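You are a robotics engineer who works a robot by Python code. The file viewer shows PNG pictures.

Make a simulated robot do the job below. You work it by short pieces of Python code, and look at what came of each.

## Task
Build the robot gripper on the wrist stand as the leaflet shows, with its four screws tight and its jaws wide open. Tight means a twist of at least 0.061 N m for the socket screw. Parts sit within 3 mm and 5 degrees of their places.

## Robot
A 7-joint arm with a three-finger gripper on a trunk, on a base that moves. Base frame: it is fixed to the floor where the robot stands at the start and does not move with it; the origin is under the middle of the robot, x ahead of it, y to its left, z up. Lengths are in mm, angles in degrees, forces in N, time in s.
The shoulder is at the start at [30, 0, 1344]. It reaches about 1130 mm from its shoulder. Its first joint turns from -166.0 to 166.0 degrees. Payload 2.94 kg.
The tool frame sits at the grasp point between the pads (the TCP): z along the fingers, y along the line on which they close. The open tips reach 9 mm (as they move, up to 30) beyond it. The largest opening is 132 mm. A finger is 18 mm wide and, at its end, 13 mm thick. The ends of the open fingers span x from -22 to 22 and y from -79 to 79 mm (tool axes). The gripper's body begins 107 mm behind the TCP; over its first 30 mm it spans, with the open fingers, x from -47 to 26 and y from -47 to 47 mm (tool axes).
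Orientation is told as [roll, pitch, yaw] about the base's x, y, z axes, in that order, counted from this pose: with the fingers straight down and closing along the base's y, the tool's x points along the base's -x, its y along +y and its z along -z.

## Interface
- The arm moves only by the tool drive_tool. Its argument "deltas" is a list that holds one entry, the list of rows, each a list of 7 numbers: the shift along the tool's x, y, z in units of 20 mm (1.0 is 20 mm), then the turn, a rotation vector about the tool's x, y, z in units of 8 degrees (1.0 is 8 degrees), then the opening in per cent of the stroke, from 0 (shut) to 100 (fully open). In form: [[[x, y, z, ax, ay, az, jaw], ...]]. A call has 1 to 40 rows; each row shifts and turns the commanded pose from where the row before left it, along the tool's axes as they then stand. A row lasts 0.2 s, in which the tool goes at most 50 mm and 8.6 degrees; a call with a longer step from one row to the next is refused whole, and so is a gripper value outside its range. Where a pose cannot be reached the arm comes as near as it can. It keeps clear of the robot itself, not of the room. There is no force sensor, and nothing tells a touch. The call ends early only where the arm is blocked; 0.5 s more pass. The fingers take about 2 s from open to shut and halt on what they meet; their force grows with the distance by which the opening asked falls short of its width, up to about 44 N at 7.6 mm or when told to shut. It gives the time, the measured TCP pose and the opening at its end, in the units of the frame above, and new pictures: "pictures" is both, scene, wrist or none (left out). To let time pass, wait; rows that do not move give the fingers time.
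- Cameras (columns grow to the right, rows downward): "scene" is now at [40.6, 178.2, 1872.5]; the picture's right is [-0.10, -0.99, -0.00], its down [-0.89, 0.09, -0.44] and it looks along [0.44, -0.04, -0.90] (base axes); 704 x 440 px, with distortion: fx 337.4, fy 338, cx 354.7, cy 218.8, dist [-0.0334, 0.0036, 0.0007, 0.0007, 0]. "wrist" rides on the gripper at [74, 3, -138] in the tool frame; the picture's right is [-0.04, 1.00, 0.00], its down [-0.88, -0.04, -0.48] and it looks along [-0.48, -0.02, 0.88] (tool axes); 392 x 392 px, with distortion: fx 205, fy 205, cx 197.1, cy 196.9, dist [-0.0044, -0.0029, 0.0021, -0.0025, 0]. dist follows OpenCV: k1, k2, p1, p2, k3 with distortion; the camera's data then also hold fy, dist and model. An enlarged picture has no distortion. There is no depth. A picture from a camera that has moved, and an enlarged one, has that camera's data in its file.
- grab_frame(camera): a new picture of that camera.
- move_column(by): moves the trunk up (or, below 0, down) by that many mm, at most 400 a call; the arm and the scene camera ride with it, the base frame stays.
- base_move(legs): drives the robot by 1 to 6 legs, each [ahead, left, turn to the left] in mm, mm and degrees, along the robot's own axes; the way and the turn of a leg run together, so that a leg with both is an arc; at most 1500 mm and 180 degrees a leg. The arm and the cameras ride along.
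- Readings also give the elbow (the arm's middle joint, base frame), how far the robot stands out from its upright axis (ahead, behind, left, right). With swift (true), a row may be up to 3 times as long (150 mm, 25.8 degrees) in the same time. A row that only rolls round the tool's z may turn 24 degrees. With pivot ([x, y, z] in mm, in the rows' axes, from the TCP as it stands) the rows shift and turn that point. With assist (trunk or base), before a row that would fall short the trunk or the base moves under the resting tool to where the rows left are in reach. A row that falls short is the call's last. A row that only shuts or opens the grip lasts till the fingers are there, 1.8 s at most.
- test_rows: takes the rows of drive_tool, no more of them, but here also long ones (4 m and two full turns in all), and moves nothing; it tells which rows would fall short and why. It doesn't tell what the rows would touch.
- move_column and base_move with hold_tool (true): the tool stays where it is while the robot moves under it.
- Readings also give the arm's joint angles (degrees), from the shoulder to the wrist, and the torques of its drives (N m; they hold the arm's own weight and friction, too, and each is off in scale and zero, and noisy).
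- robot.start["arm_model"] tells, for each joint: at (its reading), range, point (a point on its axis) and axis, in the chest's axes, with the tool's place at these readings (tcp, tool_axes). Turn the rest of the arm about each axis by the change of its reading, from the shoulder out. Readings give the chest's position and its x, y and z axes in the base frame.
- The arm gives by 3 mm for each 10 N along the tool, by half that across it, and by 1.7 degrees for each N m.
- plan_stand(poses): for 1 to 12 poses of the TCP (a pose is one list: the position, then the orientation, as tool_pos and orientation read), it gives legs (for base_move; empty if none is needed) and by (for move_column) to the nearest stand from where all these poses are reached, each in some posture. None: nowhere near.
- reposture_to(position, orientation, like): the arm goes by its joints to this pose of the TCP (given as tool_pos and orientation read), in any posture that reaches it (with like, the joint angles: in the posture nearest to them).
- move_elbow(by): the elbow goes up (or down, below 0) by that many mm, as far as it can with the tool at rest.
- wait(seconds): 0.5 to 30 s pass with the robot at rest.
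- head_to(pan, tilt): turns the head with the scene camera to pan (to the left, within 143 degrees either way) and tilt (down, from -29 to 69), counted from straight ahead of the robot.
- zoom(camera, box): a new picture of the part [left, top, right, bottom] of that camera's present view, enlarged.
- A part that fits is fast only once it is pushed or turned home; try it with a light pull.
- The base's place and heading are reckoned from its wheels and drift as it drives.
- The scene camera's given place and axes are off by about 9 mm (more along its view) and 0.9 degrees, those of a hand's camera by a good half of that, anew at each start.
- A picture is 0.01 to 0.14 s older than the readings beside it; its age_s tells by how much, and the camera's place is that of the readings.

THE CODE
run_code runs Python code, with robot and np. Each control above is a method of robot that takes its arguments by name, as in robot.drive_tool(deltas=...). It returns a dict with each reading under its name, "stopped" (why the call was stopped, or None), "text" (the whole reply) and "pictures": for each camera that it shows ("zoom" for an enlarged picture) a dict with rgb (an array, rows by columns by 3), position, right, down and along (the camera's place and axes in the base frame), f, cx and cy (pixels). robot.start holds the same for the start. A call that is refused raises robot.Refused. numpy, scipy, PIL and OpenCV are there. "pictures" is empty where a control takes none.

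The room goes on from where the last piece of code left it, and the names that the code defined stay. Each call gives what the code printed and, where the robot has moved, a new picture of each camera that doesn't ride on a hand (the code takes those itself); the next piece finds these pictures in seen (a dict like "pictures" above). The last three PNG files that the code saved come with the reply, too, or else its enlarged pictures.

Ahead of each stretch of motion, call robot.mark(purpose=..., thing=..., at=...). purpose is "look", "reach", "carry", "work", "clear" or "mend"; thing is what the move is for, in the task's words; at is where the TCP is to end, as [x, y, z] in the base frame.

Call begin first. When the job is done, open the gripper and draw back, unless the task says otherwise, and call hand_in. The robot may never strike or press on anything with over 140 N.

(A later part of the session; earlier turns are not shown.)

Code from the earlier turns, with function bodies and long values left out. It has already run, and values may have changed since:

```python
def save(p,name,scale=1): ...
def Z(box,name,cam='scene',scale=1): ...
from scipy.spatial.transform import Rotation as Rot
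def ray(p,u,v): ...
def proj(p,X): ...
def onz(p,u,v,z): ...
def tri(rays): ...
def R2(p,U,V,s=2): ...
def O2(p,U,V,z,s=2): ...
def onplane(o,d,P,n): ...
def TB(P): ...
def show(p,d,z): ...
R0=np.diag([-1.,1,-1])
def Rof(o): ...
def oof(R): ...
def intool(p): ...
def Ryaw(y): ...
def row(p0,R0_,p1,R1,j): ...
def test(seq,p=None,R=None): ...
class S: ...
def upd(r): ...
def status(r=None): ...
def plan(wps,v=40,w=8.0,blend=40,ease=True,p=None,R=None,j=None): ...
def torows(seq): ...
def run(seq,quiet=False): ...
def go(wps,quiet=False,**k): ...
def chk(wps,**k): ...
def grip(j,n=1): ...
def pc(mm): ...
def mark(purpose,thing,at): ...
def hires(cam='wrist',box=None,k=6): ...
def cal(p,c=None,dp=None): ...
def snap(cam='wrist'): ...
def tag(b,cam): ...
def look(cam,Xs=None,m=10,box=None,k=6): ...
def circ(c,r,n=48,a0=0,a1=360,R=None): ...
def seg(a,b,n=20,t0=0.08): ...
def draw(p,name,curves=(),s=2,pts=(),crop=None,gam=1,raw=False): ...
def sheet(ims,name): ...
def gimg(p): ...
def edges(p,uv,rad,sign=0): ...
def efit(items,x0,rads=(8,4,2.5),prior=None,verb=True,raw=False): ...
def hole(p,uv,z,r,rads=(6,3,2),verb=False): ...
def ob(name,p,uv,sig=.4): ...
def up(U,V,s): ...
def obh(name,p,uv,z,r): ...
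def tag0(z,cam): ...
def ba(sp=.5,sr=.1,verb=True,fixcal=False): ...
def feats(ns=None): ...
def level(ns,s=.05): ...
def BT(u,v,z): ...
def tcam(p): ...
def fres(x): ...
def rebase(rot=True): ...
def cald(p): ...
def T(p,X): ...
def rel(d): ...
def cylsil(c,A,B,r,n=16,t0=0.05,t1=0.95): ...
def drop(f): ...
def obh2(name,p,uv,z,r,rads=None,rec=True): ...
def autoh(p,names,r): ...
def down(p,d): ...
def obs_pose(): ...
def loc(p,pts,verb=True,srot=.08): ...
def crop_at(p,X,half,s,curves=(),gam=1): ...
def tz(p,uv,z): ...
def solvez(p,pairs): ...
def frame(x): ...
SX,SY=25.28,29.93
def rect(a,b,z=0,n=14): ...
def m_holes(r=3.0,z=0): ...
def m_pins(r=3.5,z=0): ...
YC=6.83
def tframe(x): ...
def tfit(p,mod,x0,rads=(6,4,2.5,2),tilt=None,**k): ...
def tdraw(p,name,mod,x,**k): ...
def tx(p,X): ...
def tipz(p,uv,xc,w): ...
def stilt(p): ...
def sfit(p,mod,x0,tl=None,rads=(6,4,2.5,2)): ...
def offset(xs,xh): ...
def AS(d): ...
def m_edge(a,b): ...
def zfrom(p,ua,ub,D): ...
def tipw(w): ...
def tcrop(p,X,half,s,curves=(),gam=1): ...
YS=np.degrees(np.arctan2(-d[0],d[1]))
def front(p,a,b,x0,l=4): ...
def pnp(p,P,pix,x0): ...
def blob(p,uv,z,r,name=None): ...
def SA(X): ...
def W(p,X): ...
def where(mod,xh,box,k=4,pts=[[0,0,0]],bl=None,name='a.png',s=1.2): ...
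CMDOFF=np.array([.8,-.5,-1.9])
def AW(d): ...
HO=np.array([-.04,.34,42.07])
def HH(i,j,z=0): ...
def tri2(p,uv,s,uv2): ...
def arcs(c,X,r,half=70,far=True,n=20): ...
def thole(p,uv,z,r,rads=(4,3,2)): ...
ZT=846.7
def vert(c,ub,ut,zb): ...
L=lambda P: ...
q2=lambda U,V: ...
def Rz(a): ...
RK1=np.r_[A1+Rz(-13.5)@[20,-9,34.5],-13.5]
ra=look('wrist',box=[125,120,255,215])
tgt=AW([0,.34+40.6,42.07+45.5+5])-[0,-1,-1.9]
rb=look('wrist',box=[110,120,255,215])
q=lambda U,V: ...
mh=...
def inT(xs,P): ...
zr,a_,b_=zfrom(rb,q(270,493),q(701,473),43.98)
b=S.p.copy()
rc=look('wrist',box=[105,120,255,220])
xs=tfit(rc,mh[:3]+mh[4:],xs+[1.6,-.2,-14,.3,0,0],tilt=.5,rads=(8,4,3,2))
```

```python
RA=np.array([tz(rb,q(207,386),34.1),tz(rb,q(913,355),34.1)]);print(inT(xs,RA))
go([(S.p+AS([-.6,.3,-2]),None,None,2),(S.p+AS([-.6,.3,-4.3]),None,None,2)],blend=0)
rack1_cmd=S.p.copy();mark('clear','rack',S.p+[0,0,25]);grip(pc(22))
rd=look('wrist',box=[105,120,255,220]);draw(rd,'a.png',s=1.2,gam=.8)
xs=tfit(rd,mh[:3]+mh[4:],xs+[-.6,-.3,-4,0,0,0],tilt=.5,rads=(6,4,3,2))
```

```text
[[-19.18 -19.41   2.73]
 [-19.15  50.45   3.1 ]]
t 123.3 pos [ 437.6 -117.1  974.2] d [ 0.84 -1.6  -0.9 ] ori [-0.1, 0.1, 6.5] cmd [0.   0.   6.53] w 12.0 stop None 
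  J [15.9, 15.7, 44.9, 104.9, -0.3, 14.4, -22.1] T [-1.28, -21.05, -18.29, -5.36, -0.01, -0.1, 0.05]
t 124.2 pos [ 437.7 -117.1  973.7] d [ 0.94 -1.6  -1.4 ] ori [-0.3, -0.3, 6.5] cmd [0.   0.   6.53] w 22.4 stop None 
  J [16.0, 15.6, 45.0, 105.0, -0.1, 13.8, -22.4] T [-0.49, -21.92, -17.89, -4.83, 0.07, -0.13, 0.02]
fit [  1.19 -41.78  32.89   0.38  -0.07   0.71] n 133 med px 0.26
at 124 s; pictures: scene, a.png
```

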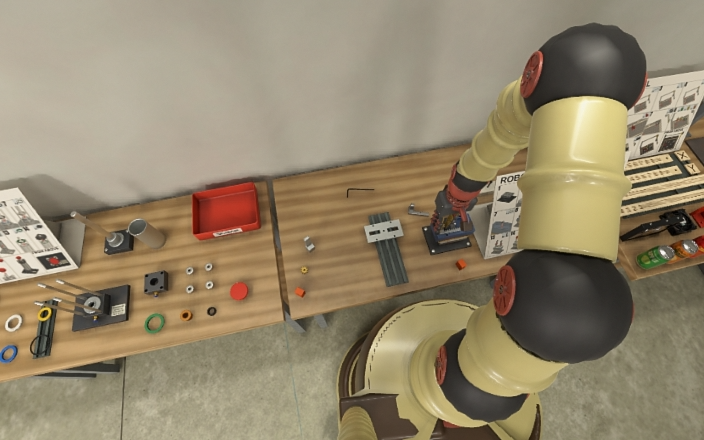

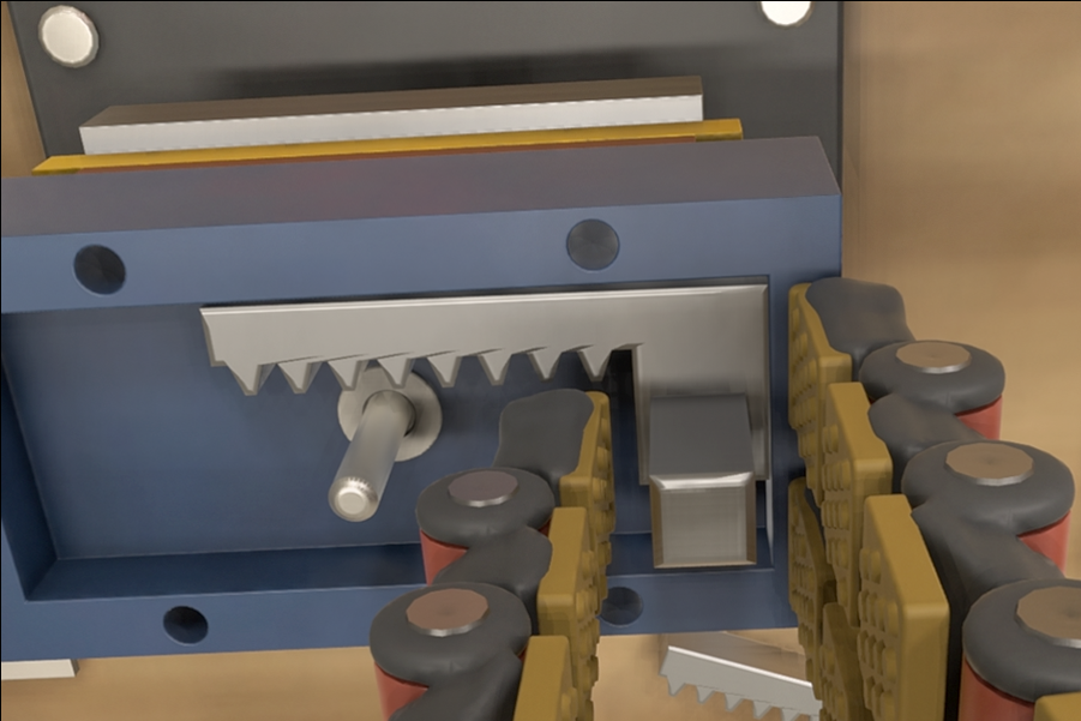

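```python
q=lambda U,V:up(U,V,1.2)
xs=tfit(rd,mh[:3]+mh[4:]+[circ([SX,SY,0],3.09,16,-60,150)],xs,tilt=.5,rads=(3,2))
def onH(p,xs,uv,h):
    Rs=R0@Rot.from_euler('xyz',[xs[4],xs[5],xs[3]],degrees=True).as_matrix();return inT(xs,onplane(*ray(tcam(p),*uv),xs[:3]+Rs[:,2]*h,Rs[:,2]))
for n,u in dict(fl=(201,309),fr=(767,285),t8=(250,394),t1=(597,380),barend=(211,365)).items(): print(n,onH(rd,xs,q(*u),-.8))
print('wall',onH(rd,xs,q(769,275),0),onH(rd,xs,q(300,298),0))
print('post',[onH(rd,xs,q(*u),21.8) for u in[(651,476),(754,472),(755,564),(655,568)]])
z=look('wrist',box=[190,140,255,205]);draw(z,'a.png',s=2.5,gam=.7)
```

```text
fit [  1.23 -41.75  32.74   0.4    0.08   0.67] n 147 med px 0.24
fl [-19.46 -18.95  -0.8 ]
fr [-19.09  50.75  -0.8 ]
t8 [ -7.94 -15.01  -0.8 ]
t1 [-7.66 29.1  -0.8 ]
barend [-12.09 -19.18  -0.8 ]
wall [-20.62  50.96  -0.  ] [-20.53  -6.34  -0.  ]
post [array([-4.91, 35.83, 21.8 ]), array([-4.82, 47.57, 21.8 ]), array([ 7.23, 47.48, 21.8 ]), array([ 7.18, 35.68, 21.8 ])]
at 124 s; pictures: a.png
```

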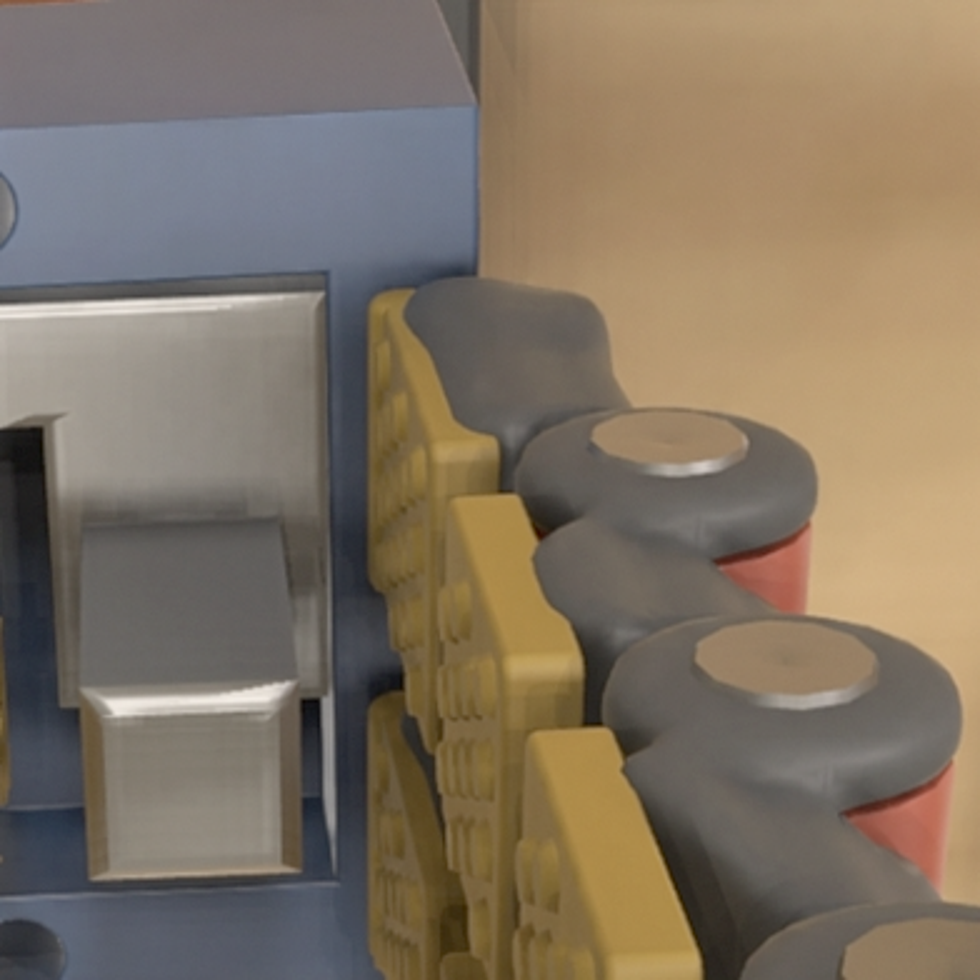

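```python
mark('mend','rack',S.p+AS([-1.3,0,0]));grip(pc(8))
go([(S.p+AS([-1.4,-.1,.3]),YC-.1,None,1.5)])
re_=look('wrist',box=[105,120,255,220]);xs=tfit(re_,mh[:3]+mh[4:],xs+[-1.2,0,0,0,0,0],tilt=.5,rads=(6,4,3,2))
mr=lambda x:[seg([x[0],-15,-.8],[x[1],40,-.8],30)]
print(inT(xs,RA));draw(re_,'a.png',s=1.2,gam=.8)
```

```text
t 125.3 pos [ 437.9 -114.6  973.4] d [ 1.14  0.9  -1.7 ] ori [-0.3, -0.2, 6.5] cmd [0.   0.   6.53] w 11.8 stop None 
  J [16.0, 15.7, 45.0, 105.0, -0.1, 13.9, -22.4] T [-0.6, -21.69, -18.89, -5.39, -0.04, 0.04, 0.07]
t 125.8 pos [ 437.3 -116.7  974.2] d [ 1.91 -0.93 -1.2 ] ori [-0.1, -0.2, 6.9] cmd [0.   0.   6.73] w 11.8 stop None 
  J [16.1, 15.6, 45.0, 105.1, 0.0, 13.9, -23.1] T [-0.38, -21.33, -18.52, -5.15, 0.02, 0.17, 0.02]
fit [  0.37 -41.14  33.01  -0.01  -0.17   0.63] n 135 med px 0.27
[[-19.96 -19.87  -1.37]
 [-20.17  49.99  -1.17]]
at 126 s; pictures: scene, a.png
```

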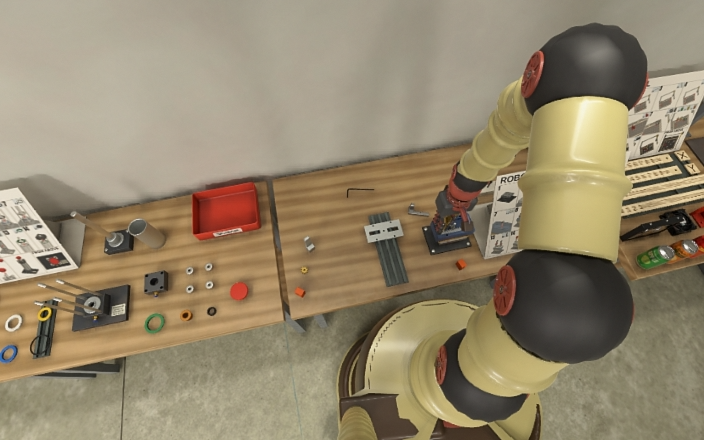

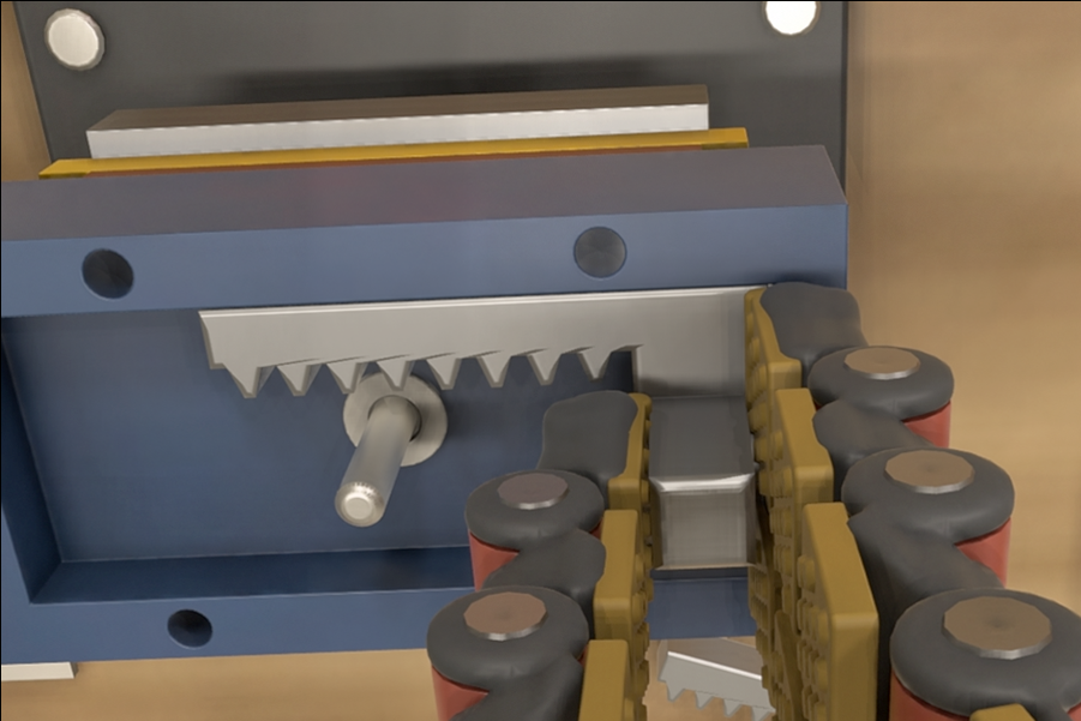

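```python
b=S.p+AS([-.2,.3,0]);mark('clear','rack',b+[0,0,25])
run([(b,S.R,S.j),(b,S.R,pc(22))],quiet=True)
rd=look('wrist',box=[105,120,255,220]);xs=tfit(rd,mh[:3]+mh[4:],xs,tilt=.5,rads=(6,4,3,2));xs_rd=xs.copy()
mark('reach','rack',RK1[:3]+[0,0,10])
go([(b+[0,0,30],None,None,20),(np.r_[RK1[:2],985],RK1[3],None),(RK1[:3]+[0,0,38]-CMDOFF*[1,1,.5],None,None,20)],blend=40)
ra2=look('wrist',box=[125,120,255,215]);obs_pose();draw(ra2,'a.png',s=1.6,gam=.8);draw(rd,'b.png',s=1.2,gam=.8)
```

```text
fit [ -0.37 -42.27  33.62   0.11  -0.16   0.57] n 131 med px 0.20
t 129.2 pos [553.9 -60.4 919.3] d [ 0.46 -1.66 -0.85] ori [0.1, 0.0, -13.4] cmd [  0.    0.  -13.5] w 21.5 stop None 
  J [6.6, 31.2, 41.1, 87.8, 0.3, 19.4, 6.5] T [-0.71, -28.09, -19.77, -6.17, 0.05, -0.16, 0.0]
act-cmd [ 0.26 -0.   -1.  ] [ -0.04   0.01 -13.55]
at 129 s; pictures: scene, a.png, b.png
```

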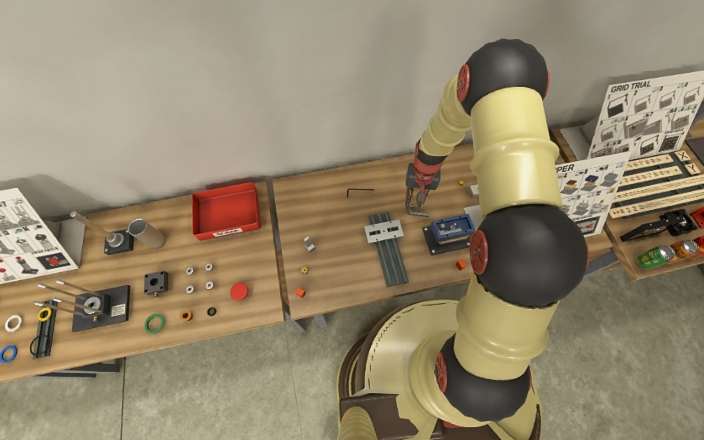

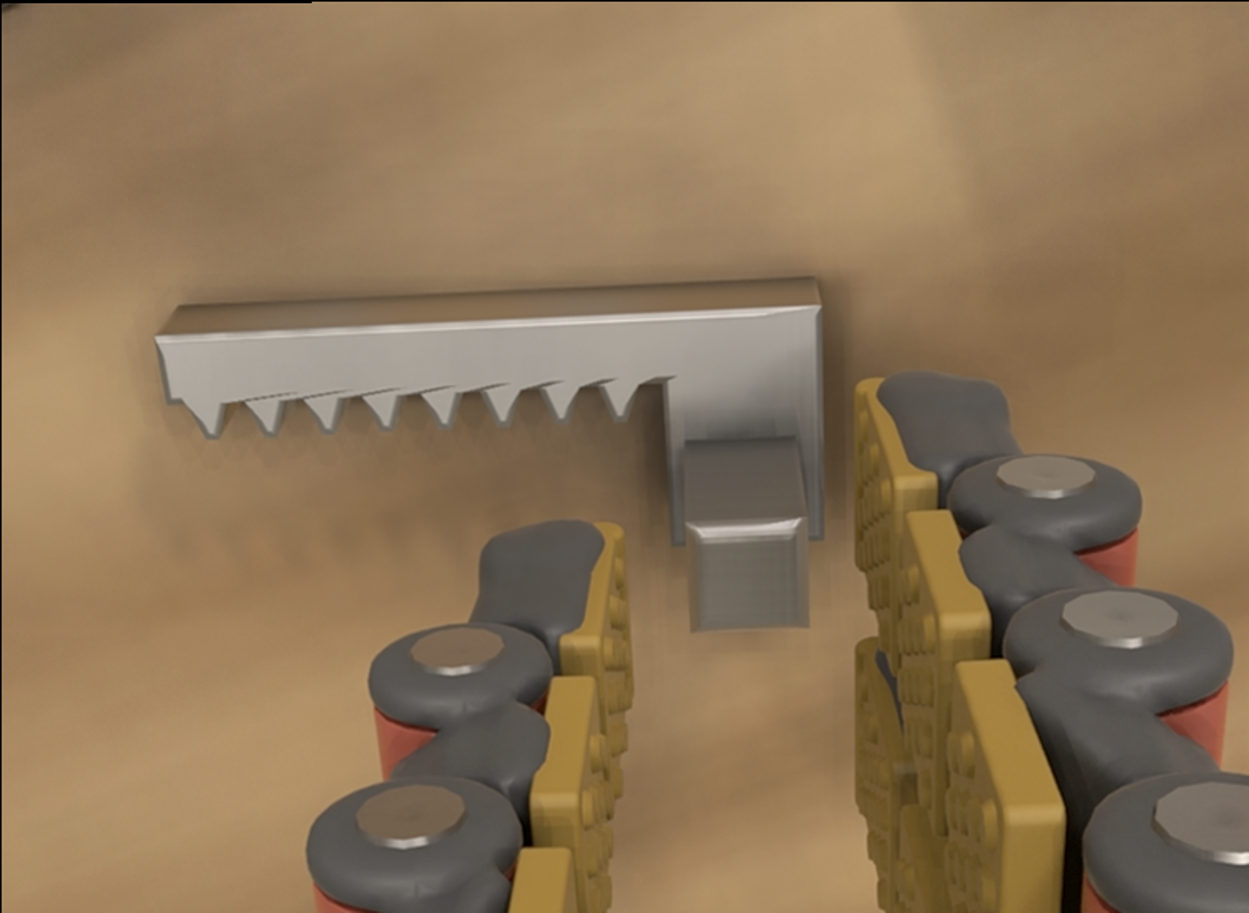

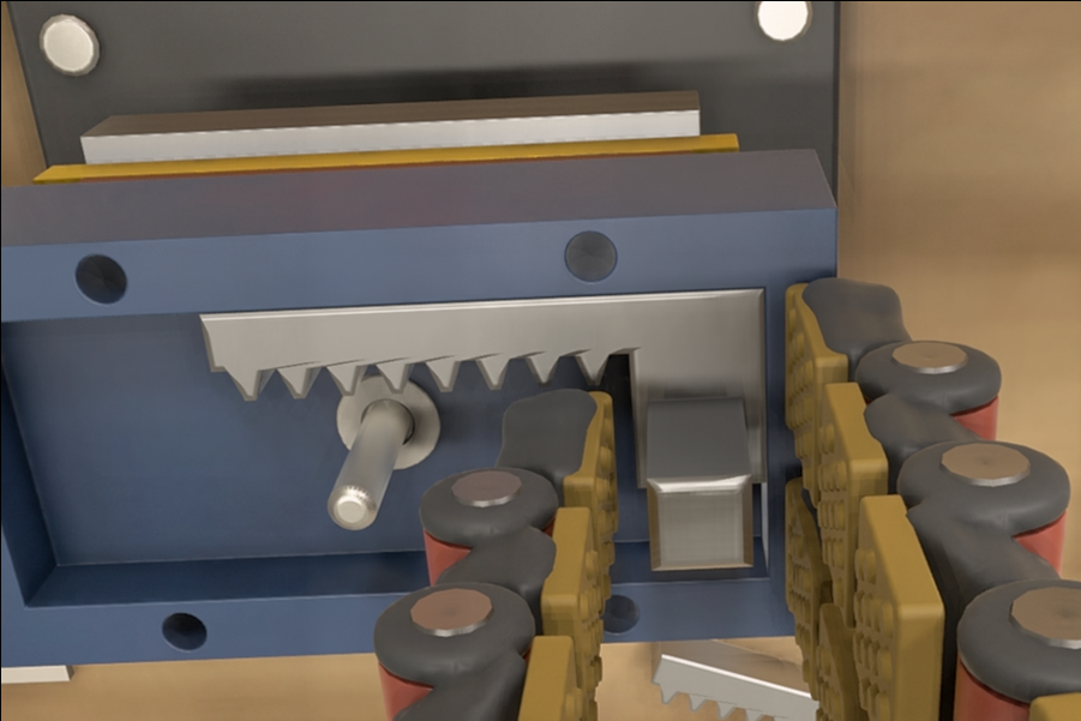

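```python
q=lambda U,V:up(U,V,1.6)
zr,a_,b_=zfrom(ra2,q(213,438),q(622,421),43.98);pp=np.mean([tz(ra2,q(*u),zr-22.9) for u in[(686,523),(807,519),(809,627),(691,632)]],0);print(zr,pp)
go([(down(ra2,[pp[0],pp[1],10]),None,None),(down(ra2,[pp[0],pp[1],zr-34.2]),None,None)],v=15,blend=3,quiet=True)
grip(pc(7))
tgt=AW([-.6-.8,.34-40.8,42.07+45.5+5])-[0,-.5,-1.5]
mark('carry','rack',tgt-[0,0,17])
wps=[(S.p+[0,0,45],None,None,20),(BT(500,-130,1020),-70,None),(BT(440,-170,1025),-150,None),(tgt+[0,0,28],YC-180,None),(tgt,None,None,10)]
chk(wps,blend=40)
go(wps,blend=40)
rb2=look('wrist',box=[105,120,255,220]);obs_pose();draw(rb2,'a.png',s=1.5,gam=.8)
```

```text
60.26839732159971 [-0.39  0.84 37.37]
t 131.3 pos [555.7 -59.8 892.1] d [ 1.69 -1.77 -1.98] ori [0.0, 0.1, -13.4] cmd [  0.    0.  -13.5] w 12.2 stop None 
  J [6.5, 34.5, 41.6, 85.6, 0.2, 18.0, 6.8] T [-0.59, -29.05, -20.05, -6.07, 0.07, -0.13, 0.0]
27 every row is in reach
t 137.2 pos [ 444.7 -198.2  991.8] d [ 0.39 -0.62 -1.2 ] ori [0.4, 0.1, -173.3] cmd [   0.      0.   -173.17] w 12.2 stop None 
  J [25.6, 16.4, 43.1, 100.9, -0.8, 19.1, 148.2] T [-0.75, -23.81, -19.86, -6.26, 0.08, -0.18, -0.01]
act-cmd [ 0.13 -1.2  -1.87] [   0.27    0.09 -173.13]
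at 137 s; pictures: scene, a.png
```

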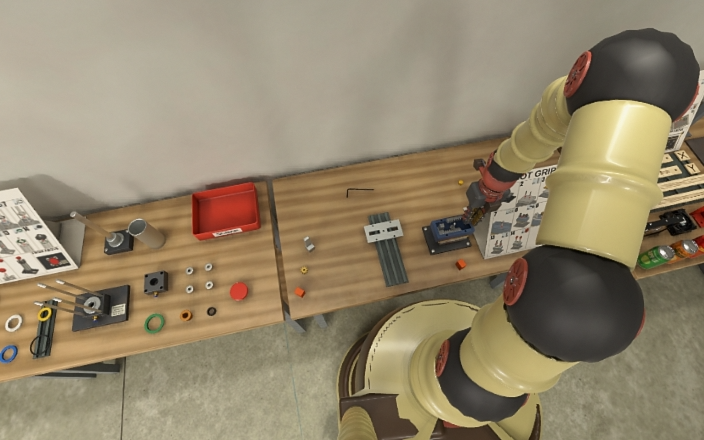

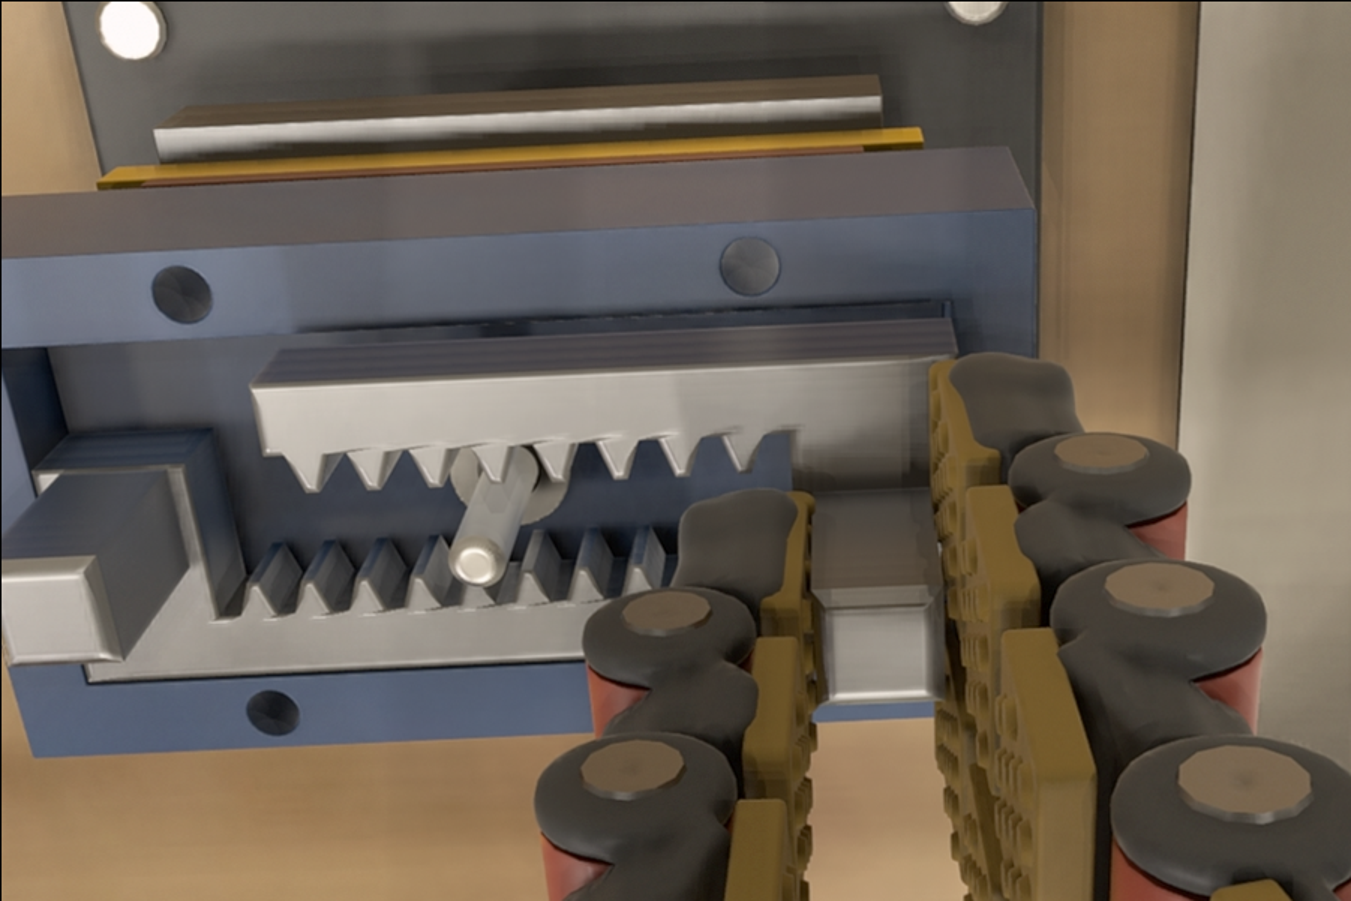

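```python
q=lambda U,V:up(U,V,1.5)
mh2=[circ([-SX,SY,0],3.09,28),circ([-SX,-SY,0],3.09,28),circ([SX,-SY,0],3.09,28),seg([-30.02,58,0],[-30.02,-50,0],30),seg([30.02,-58,0],[30.02,5,0],20),seg([-29,59.87,0],[-20,59.87,0],8)]
x0=pnp(rb2,[[-SX,SY,0],[-SX,-SY,0],[SX,-SY,0]],[q(750,266),q(182,294),q(273,712)],[0,-41,51,0])
xs=tfit(rb2,mh2,x0,tilt=.5,rads=(5,4,3,2))
zr,a_,b_=zfrom(rb2,q(313,491),q(745,471),43.98);print(zr,inT(xs,[a_,b_]))
RA=np.array([tz(rb2,q(250,385),34.1),tz(rb2,q(957,354),34.1)])
print('bottom front',inT(xs,[tz(rb2,q(281,349),45.4),tz(rb2,q(951,318),45.4)]),'top',inT(xs,RA))
```

```text
fit [  0.21 -41.71  50.14   0.2   -0.45   0.42] n 139 med px 0.26
33.65621440848946 [[ -9.14 -15.2   16.3 ]
 [ -9.26  28.78  16.64]]
bottom front [[-20.36 -19.26   4.44]
 [-20.46  50.63   4.99]] top [[-20.43 -19.55  15.74]
 [-20.38  50.39  16.29]]
at 137 s; pictures: none, as the robot has not moved
```

```python
b=S.p.copy()
go([(b+AS([-.8,.55,-2.2]),None,None,3),(b+AS([-.8,.55,-13]),None,None,4)],blend=0)
rc2=look('wrist',box=[105,120,255,220]);draw(rc2,'a.png',s=1.2,gam=.8)
xs=tfit(rc2,mh2,xs+[.8,.5,-13,0,0,0],tilt=.5,rads=(8,4,3,2));print(inT(xs,RA))
```

```text
t 138.6 pos [ 445.4 -196.8  978.9] d [ 1.95  0.33 -1.1 ] ori [0.4, 0.1, -173.2] cmd [   0.      0.   -173.17] w 12.2 stop None 
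  J [25.5, 17.8, 43.7, 100.2, -0.8, 17.9, 148.3] T [-0.58, -24.02, -19.63, -5.99, 0.04, -0.02, 0.01]
fit [  0.56 -40.87  37.58   0.2   -0.43   0.33] n 138 med px 0.19
[[-19.99 -20.29   3.21]
 [-19.94  49.65   3.74]]
at 139 s; pictures: scene, a.png
```

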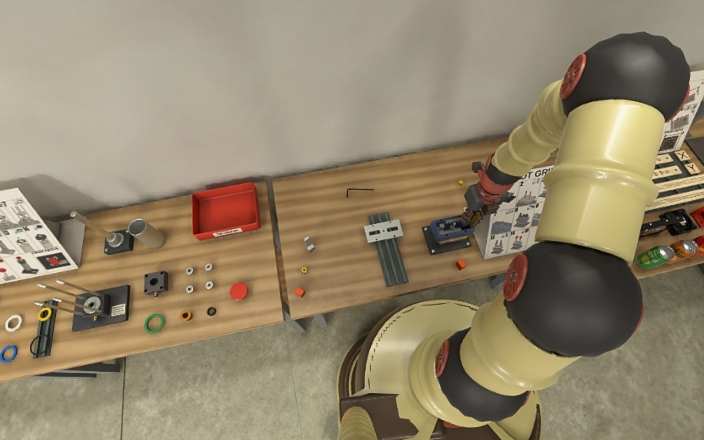

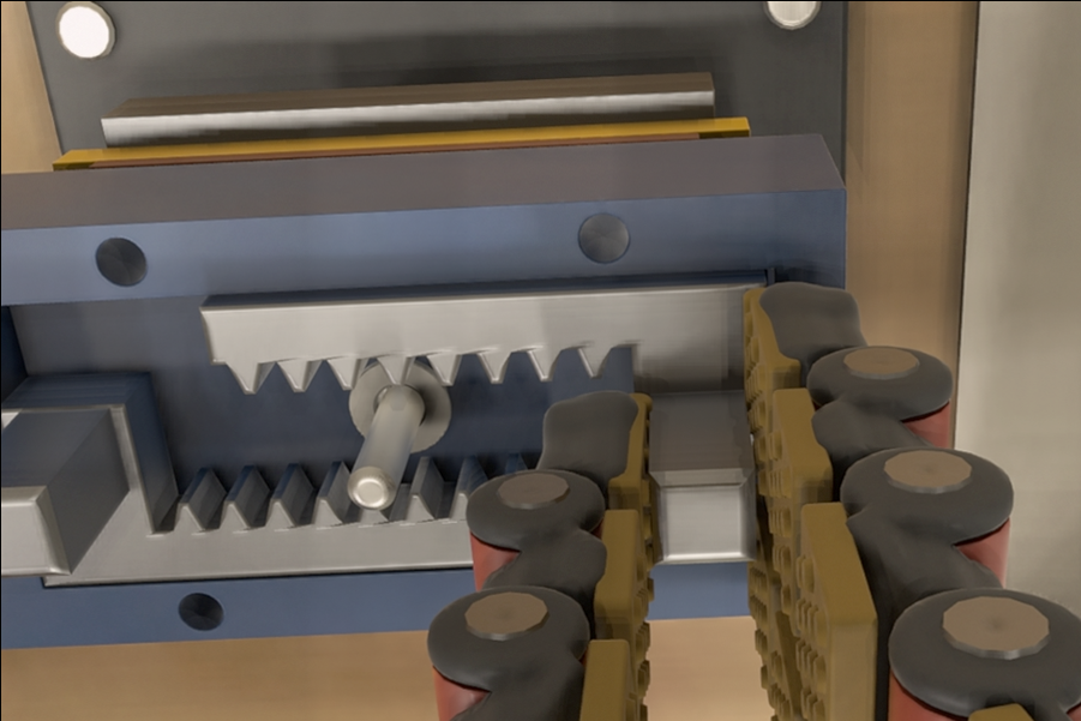

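```python
go([(S.p+AS([0,-.7,-2]),None,None,2),(S.p+AS([0,-.7,-4.9]),None,None,2)],blend=0,quiet=True)
mark('clear','rack',S.p+[0,0,25]);grip(pc(20))
rd2=look('wrist',box=[100,120,255,220]);draw(rd2,'a.png',s=1.5,gam=.8)
xs=tfit(rd2,mh2,xs+[0,-.7,-4.5,0,0,0],tilt=.5,rads=(6,4,3,2))
sgear=look('scene',[[377,305,855]],m=10);draw(sgear,'b.png',crop=(310,180,400,260),s=9)
```

```text
t 140.8 pos [ 443.9 -200.   974.5] d [ 0.37 -2.17 -0.6 ] ori [0.3, 0.0, -173.1] cmd [   0.      0.   -173.17] w 20.4 stop None 
  J [25.7, 18.4, 43.9, 99.8, -0.7, 17.6, 148.0] T [-0.49, -23.13, -19.28, -6.19, 0.04, -0.01, 0.02]
fit [  0.94 -41.74  32.75   0.21  -0.34   0.26] n 140 med px 0.23
at 141 s; pictures: scene, a.png, b.png
```

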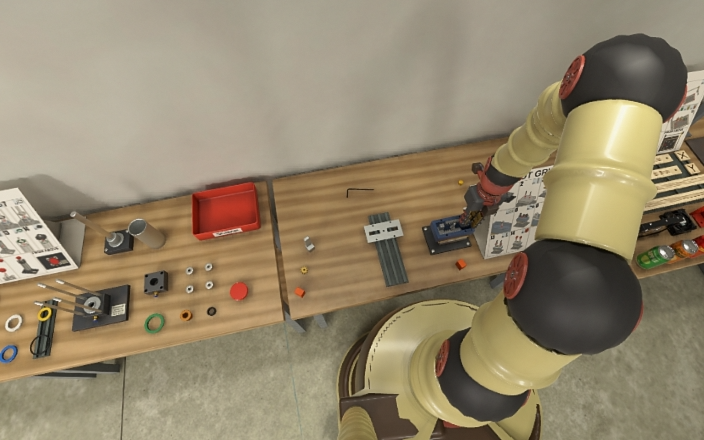

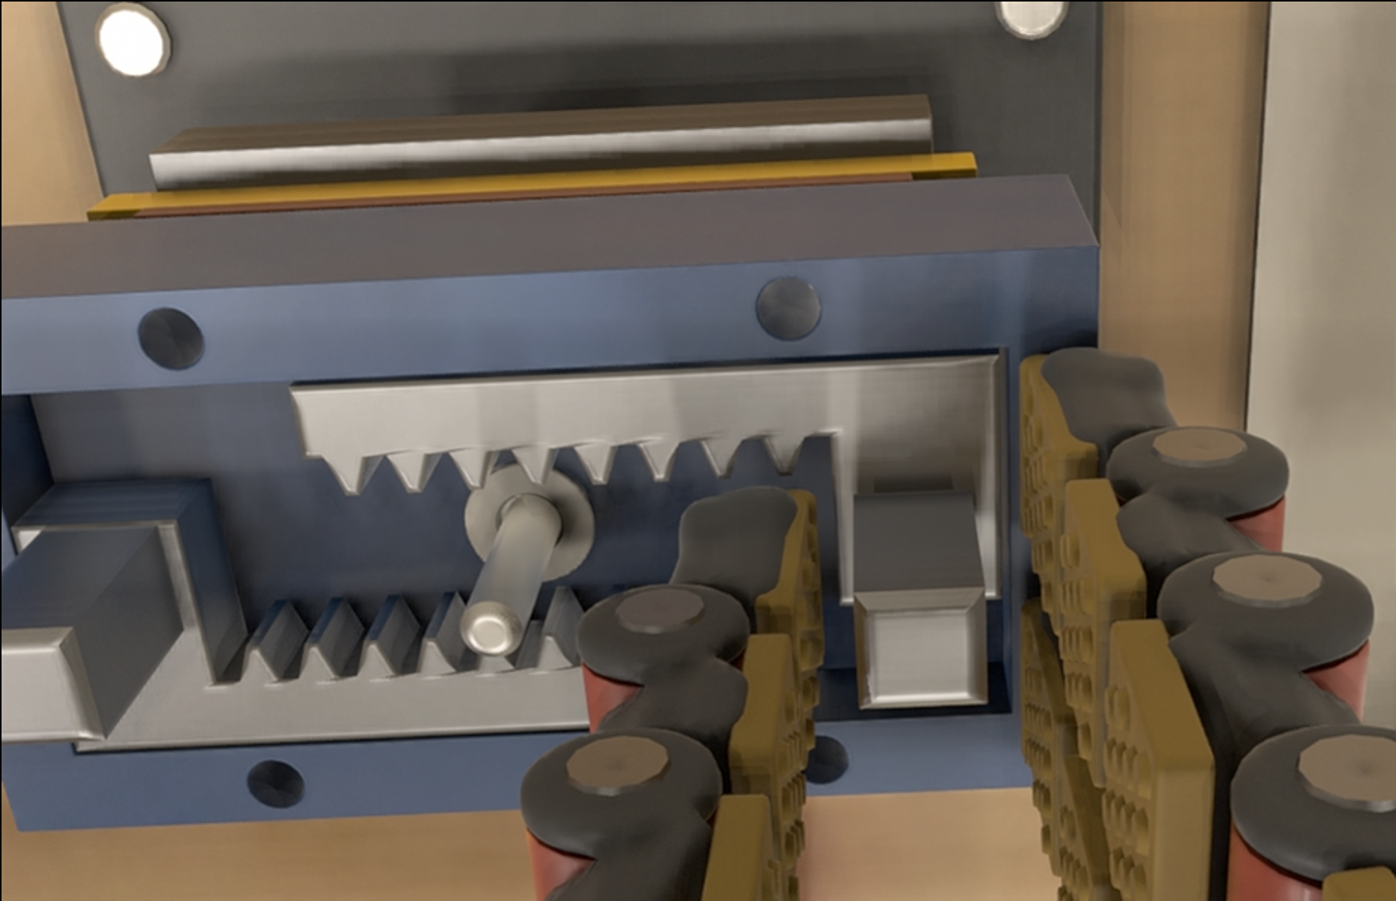

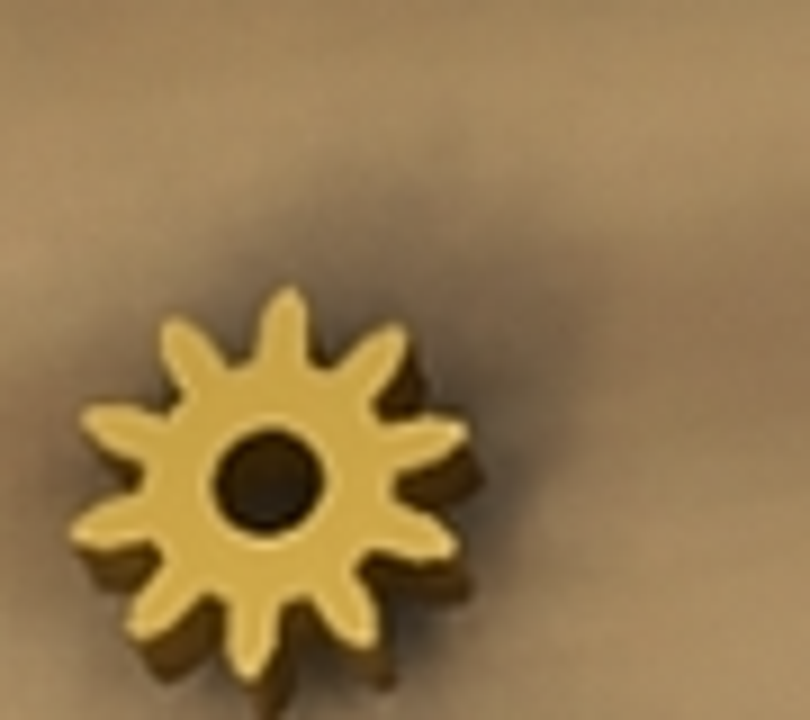

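```python
q=lambda U,V:up(U,V,1.5)
tt=np.array([onH(rd2,xs,q(*u),-.8) for u in[(352,494),(413,491),(475,489),(537,487),(599,484),(660,481),(722,478),(785,475)]]);print(tt[:,:2].T)
print('ends',[onH(rd2,xs,q(*u),-.8) for u in[(290,385),(1001,354)]],'other',[onH(rd2,xs,q(*u),-.8) for u in[(78,748),(580,728),(254,643),(316,640),(378,638),(433,636)]])
q=lambda U,V:up(U,V,1.2)
t1=np.array([onH(rd,xs_rd,q(*u),-.8) for u in[(251,400),(299,398),(347,396),(396,393),(445,390),(494,388),(543,385),(592,383)]]);print(t1[:,:2].T,[onH(rd,xs_rd,q(*u),-.8) for u in[(200,314),(764,290)]])
cg=cal(sgear);qg=lambda U,V:up(U,V,9)+[310,180]
print(vert(cg,qg(386,690),qg(371,647),ZT),vert(cg,qg(484,480),qg(468,431),ZT))
tips=[(291,285),(403,324),(469,431),(457,555),(371,648),(249,681),(132,638),(69,533),(79,411),(168,317)]
Pt=np.array([onz(cg,*qg(*u),ZT+9.5) for u in tips]);GC=Pt.mean(0);v_=Pt-GC;ang=np.degrees(np.arctan2(v_[:,1],v_[:,0]));GA=np.degrees(np.angle(np.exp(1j*np.radians(ang*10)).sum()))/10
print(GC,np.linalg.norm(v_,axis=1).mean(),GA,onz(cg,*qg(268,482),ZT+9.5))
```

```text
[[ -8.09  -8.11  -8.02  -7.92  -7.94  -7.96  -7.97  -7.98]
 [-15.62  -9.4   -3.1    3.2    9.51  15.72  22.02  28.42]]
ends [array([-19.86, -19.61,  -0.8 ]), array([-19.64,  50.45,  -0.8 ])] other [array([ 20.05, -50.73,  -0.8 ]), array([20.36,  4.15, -0.8 ]), array([  8.26, -29.  ,  -0.8 ]), array([  8.24, -22.41,  -0.8 ]), array([  8.34, -15.83,  -0.8 ]), array([  8.39, -10.  ,  -0.8 ])]
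[[ -8.31  -8.3   -8.29  -8.41  -8.53  -8.52  -8.64  -8.62]
 [-14.81  -8.65  -2.5    3.8   10.08  16.35  22.61  28.87]] [array([-20.05, -19.05,  -0.8 ]), array([-19.95,  50.88,  -0.8 ])]
(array([359.72, 307.23, 846.7 ]), np.float64(8.411668252622007), np.float64(0.11078186648980348)) (array([371.93, 301.06, 846.7 ]), np.float64(9.342702372192775), np.float64(0.1157045476290023))
[369.98 312.51 856.2 ] 11.982836947169599 -7.917329391960948 [369.97 312.56 856.2 ]
at 141 s; pictures: none, as the robot has not moved
```

```python
b=S.p.copy();yg=GA-90
mark('reach','pinion',GC+[0,0,24])
wps=[(b+[0,0,32],None,None,20),(b+[-10,70,55],-160,pc(32)),(BT(420,60,1010),-115,None),(GC+[0,0,110],yg,None),(GC+[0,0,40]-CMDOFF*[1,1,.5],None,None,20)]
chk(wps,blend=50);go(wps,blend=50)
ga1=look('wrist',box=[168,140,233,205]);obs_pose();draw(ga1,'a.png',s=2.4,gam=.8)
```

```text
20 every row is in reach
t 145.8 pos [370.7 311.6 894.7] d [ 1.52 -1.41 -2.45] ori [0.0, -0.1, -97.9] cmd [  0.     0.   -97.92] w 31.7 stop None 
  J [-42.5, 28.2, 47.5, 92.8, -0.2, 11.3, 140.6] T [-0.4, -25.71, -18.05, -4.38, 0.07, -0.19, 0.0]
act-cmd [ 0.9  -0.87 -3.2 ] [ -0.13  -0.15 -97.89]
at 146 s; pictures: scene, a.png
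```

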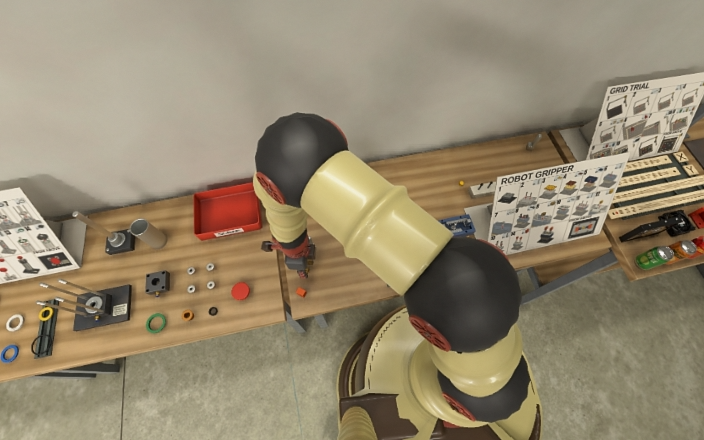

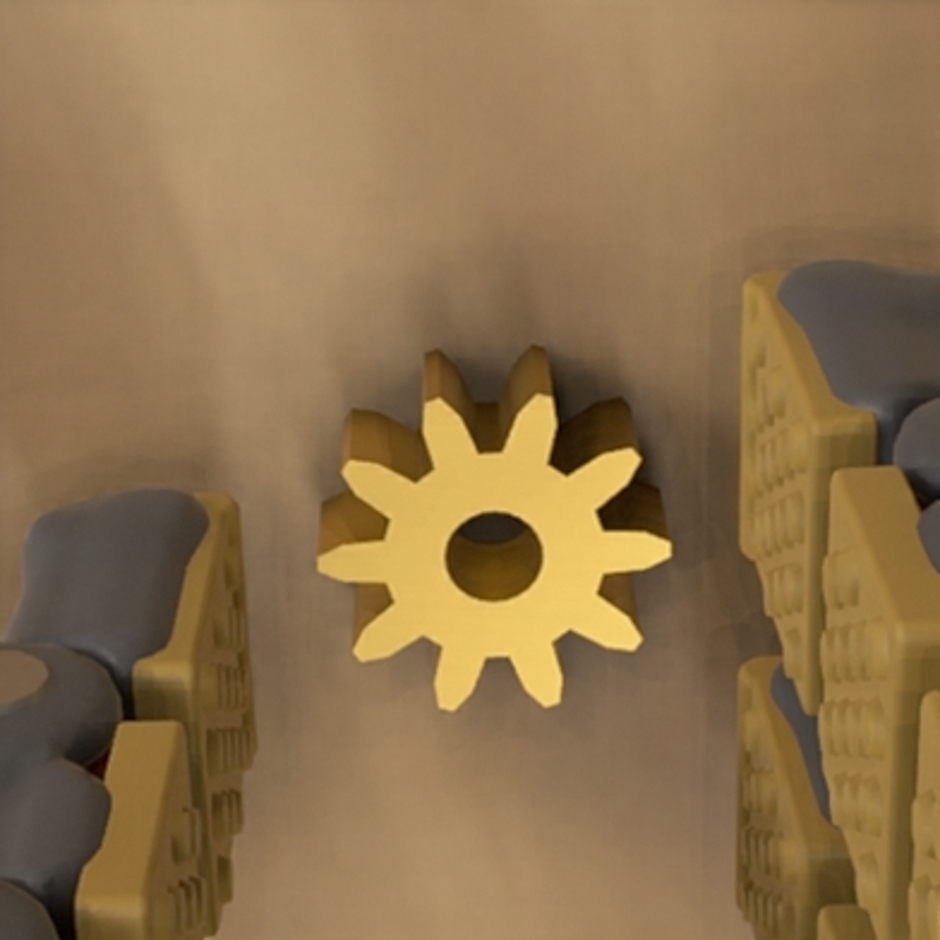

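```python
q=lambda U,V:up(U,V,2.4)
tips=[(671,549),(640,455),(544,394),(433,399),(344,467),(318,565),(357,657),(447,711),(552,706),(640,644)]
GP=np.array([[12*np.cos(a),12*np.sin(a),0] for a in np.radians(90+36*np.arange(10))])
x=pnp(ga1,GP,[q(*u) for u in tips],[0,0,39,0]);print(x,'expected z',ga1['tp'][2]-ZT-9.3)
print(thole(ga1,q(494,556),x[2],3.3)[1])
for h in (9,10): print(tz(ga1,q(537,346),x[2]+h),tz(ga1,q(544,394),x[2]))
xg=x.copy()
go([(down(ga1,[x[0],x[1]-1.1,5]),None,None),(down(ga1,[x[0],x[1]-1.1,x[2]-24.3]),None,None,5)],v=8,blend=0,quiet=True)
grip(pc(17))
ga2=look('wrist',box=[168,150,233,215]);draw(ga2,'a.png',s=2.4,gam=.8)
```

```text
[-1.16  0.36 41.82  0.24] expected z 37.954780411180494
[-1.16  0.32  3.3 ]
[10.46  3.85 50.82] [10.33  3.93 41.82]
[10.11  3.88 51.82] [10.33  3.93 41.82]
t 148.2 pos [369.1 311.3 879.3] d [ 0.86 -0.63 -0.34] ori [-0.1, -0.1, -97.9] cmd [  0.     0.   -97.92] w 21.7 stop None 
  J [-42.5, 30.2, 48.0, 91.4, -0.2, 10.2, 140.6] T [-1.35, -22.67, -16.35, -3.97, -0.07, -0.16, 0.07]
at 148 s; pictures: scene, a.png
```

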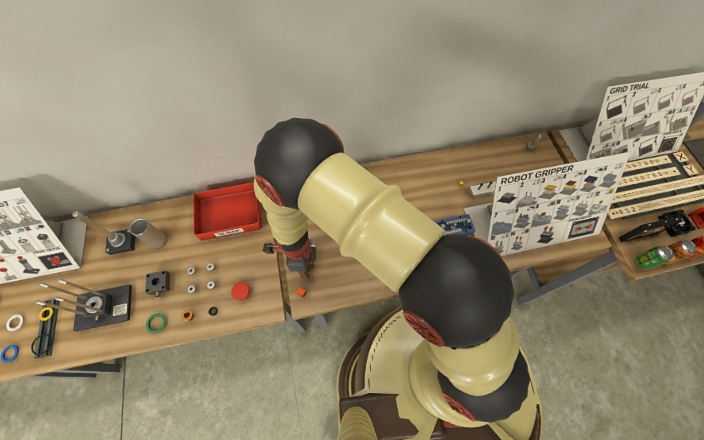

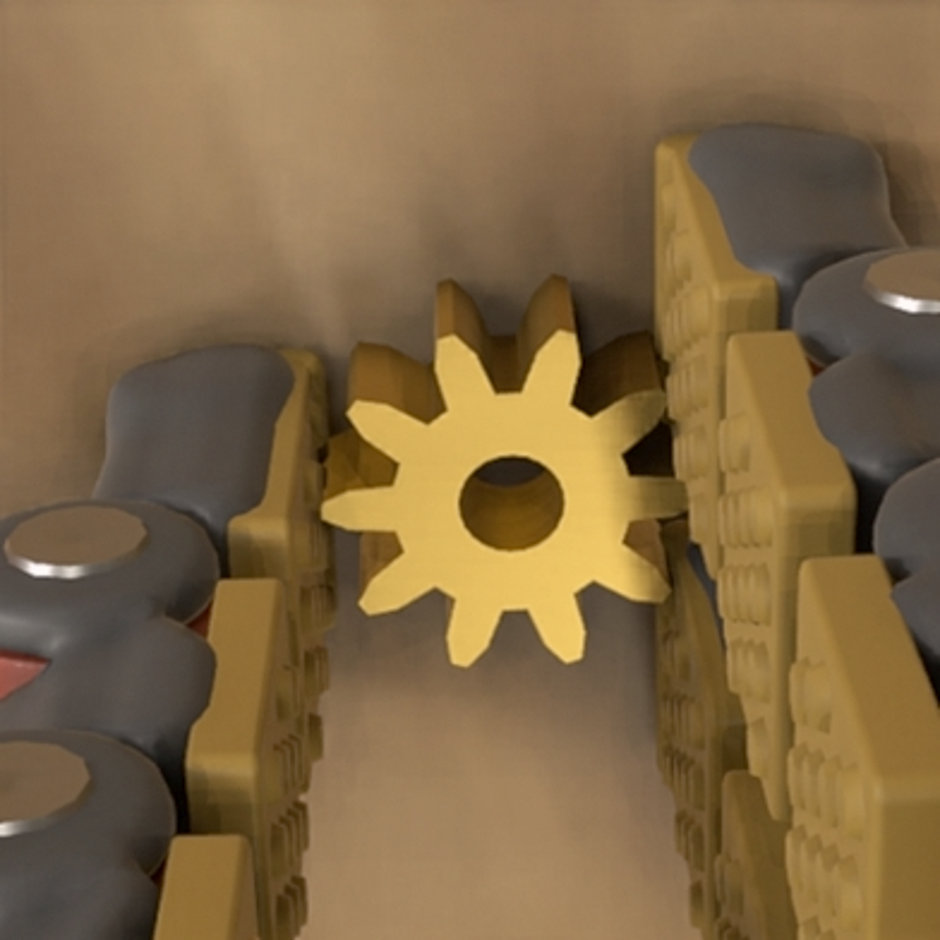

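```python
tips2=[(665,398),(567,332),(447,336),(351,407),(322,511),(364,608),(462,665),(574,661),(667,597)]
xg=pnp(ga2,GP[1:],[q(*u) for u in tips2],[0,1,24,0]);print(xg)
yp=YS-3.3-90-xg[3]
tgt=AW([-.4,.3,57.2+6+34])-Ryaw(yp)@[xg[0],xg[1],0]-[.8,-.7,-1.]
mark('carry','pinion',tgt-[0,0,25])
go([(S.p+[0,0,45],None,None,20),(np.r_[S.p[:2]+[5,-40],1000],None,None),(BT(420,-120,1025),yp,None),(tgt+[0,0,22],yp,None),(tgt,None,None,10)],blend=50)
gb=look('wrist',box=[150,105,255,235]);obs_pose();draw(gb,'a.png',s=1.6,gam=.8)
```

```text
[-0.93  1.04 26.91  0.06]
t 153.2 pos [ 438.6 -156.   997.1] d [ 0.13 -0.06 -0.03] ori [0.0, 0.0, -86.4] cmd [  0.    0.  -86.4] w 21.7 stop None 
  J [21.1, 13.3, 45.1, 103.3, 0.3, 18.1, 65.0] T [-1.29, -21.12, -18.83, -6.06, 0.09, -0.16, 0.09]
act-cmd [-0.46  0.23 -0.52] [ -0.09   0.04 -86.42]
at 153 s; pictures: scene, a.png
```

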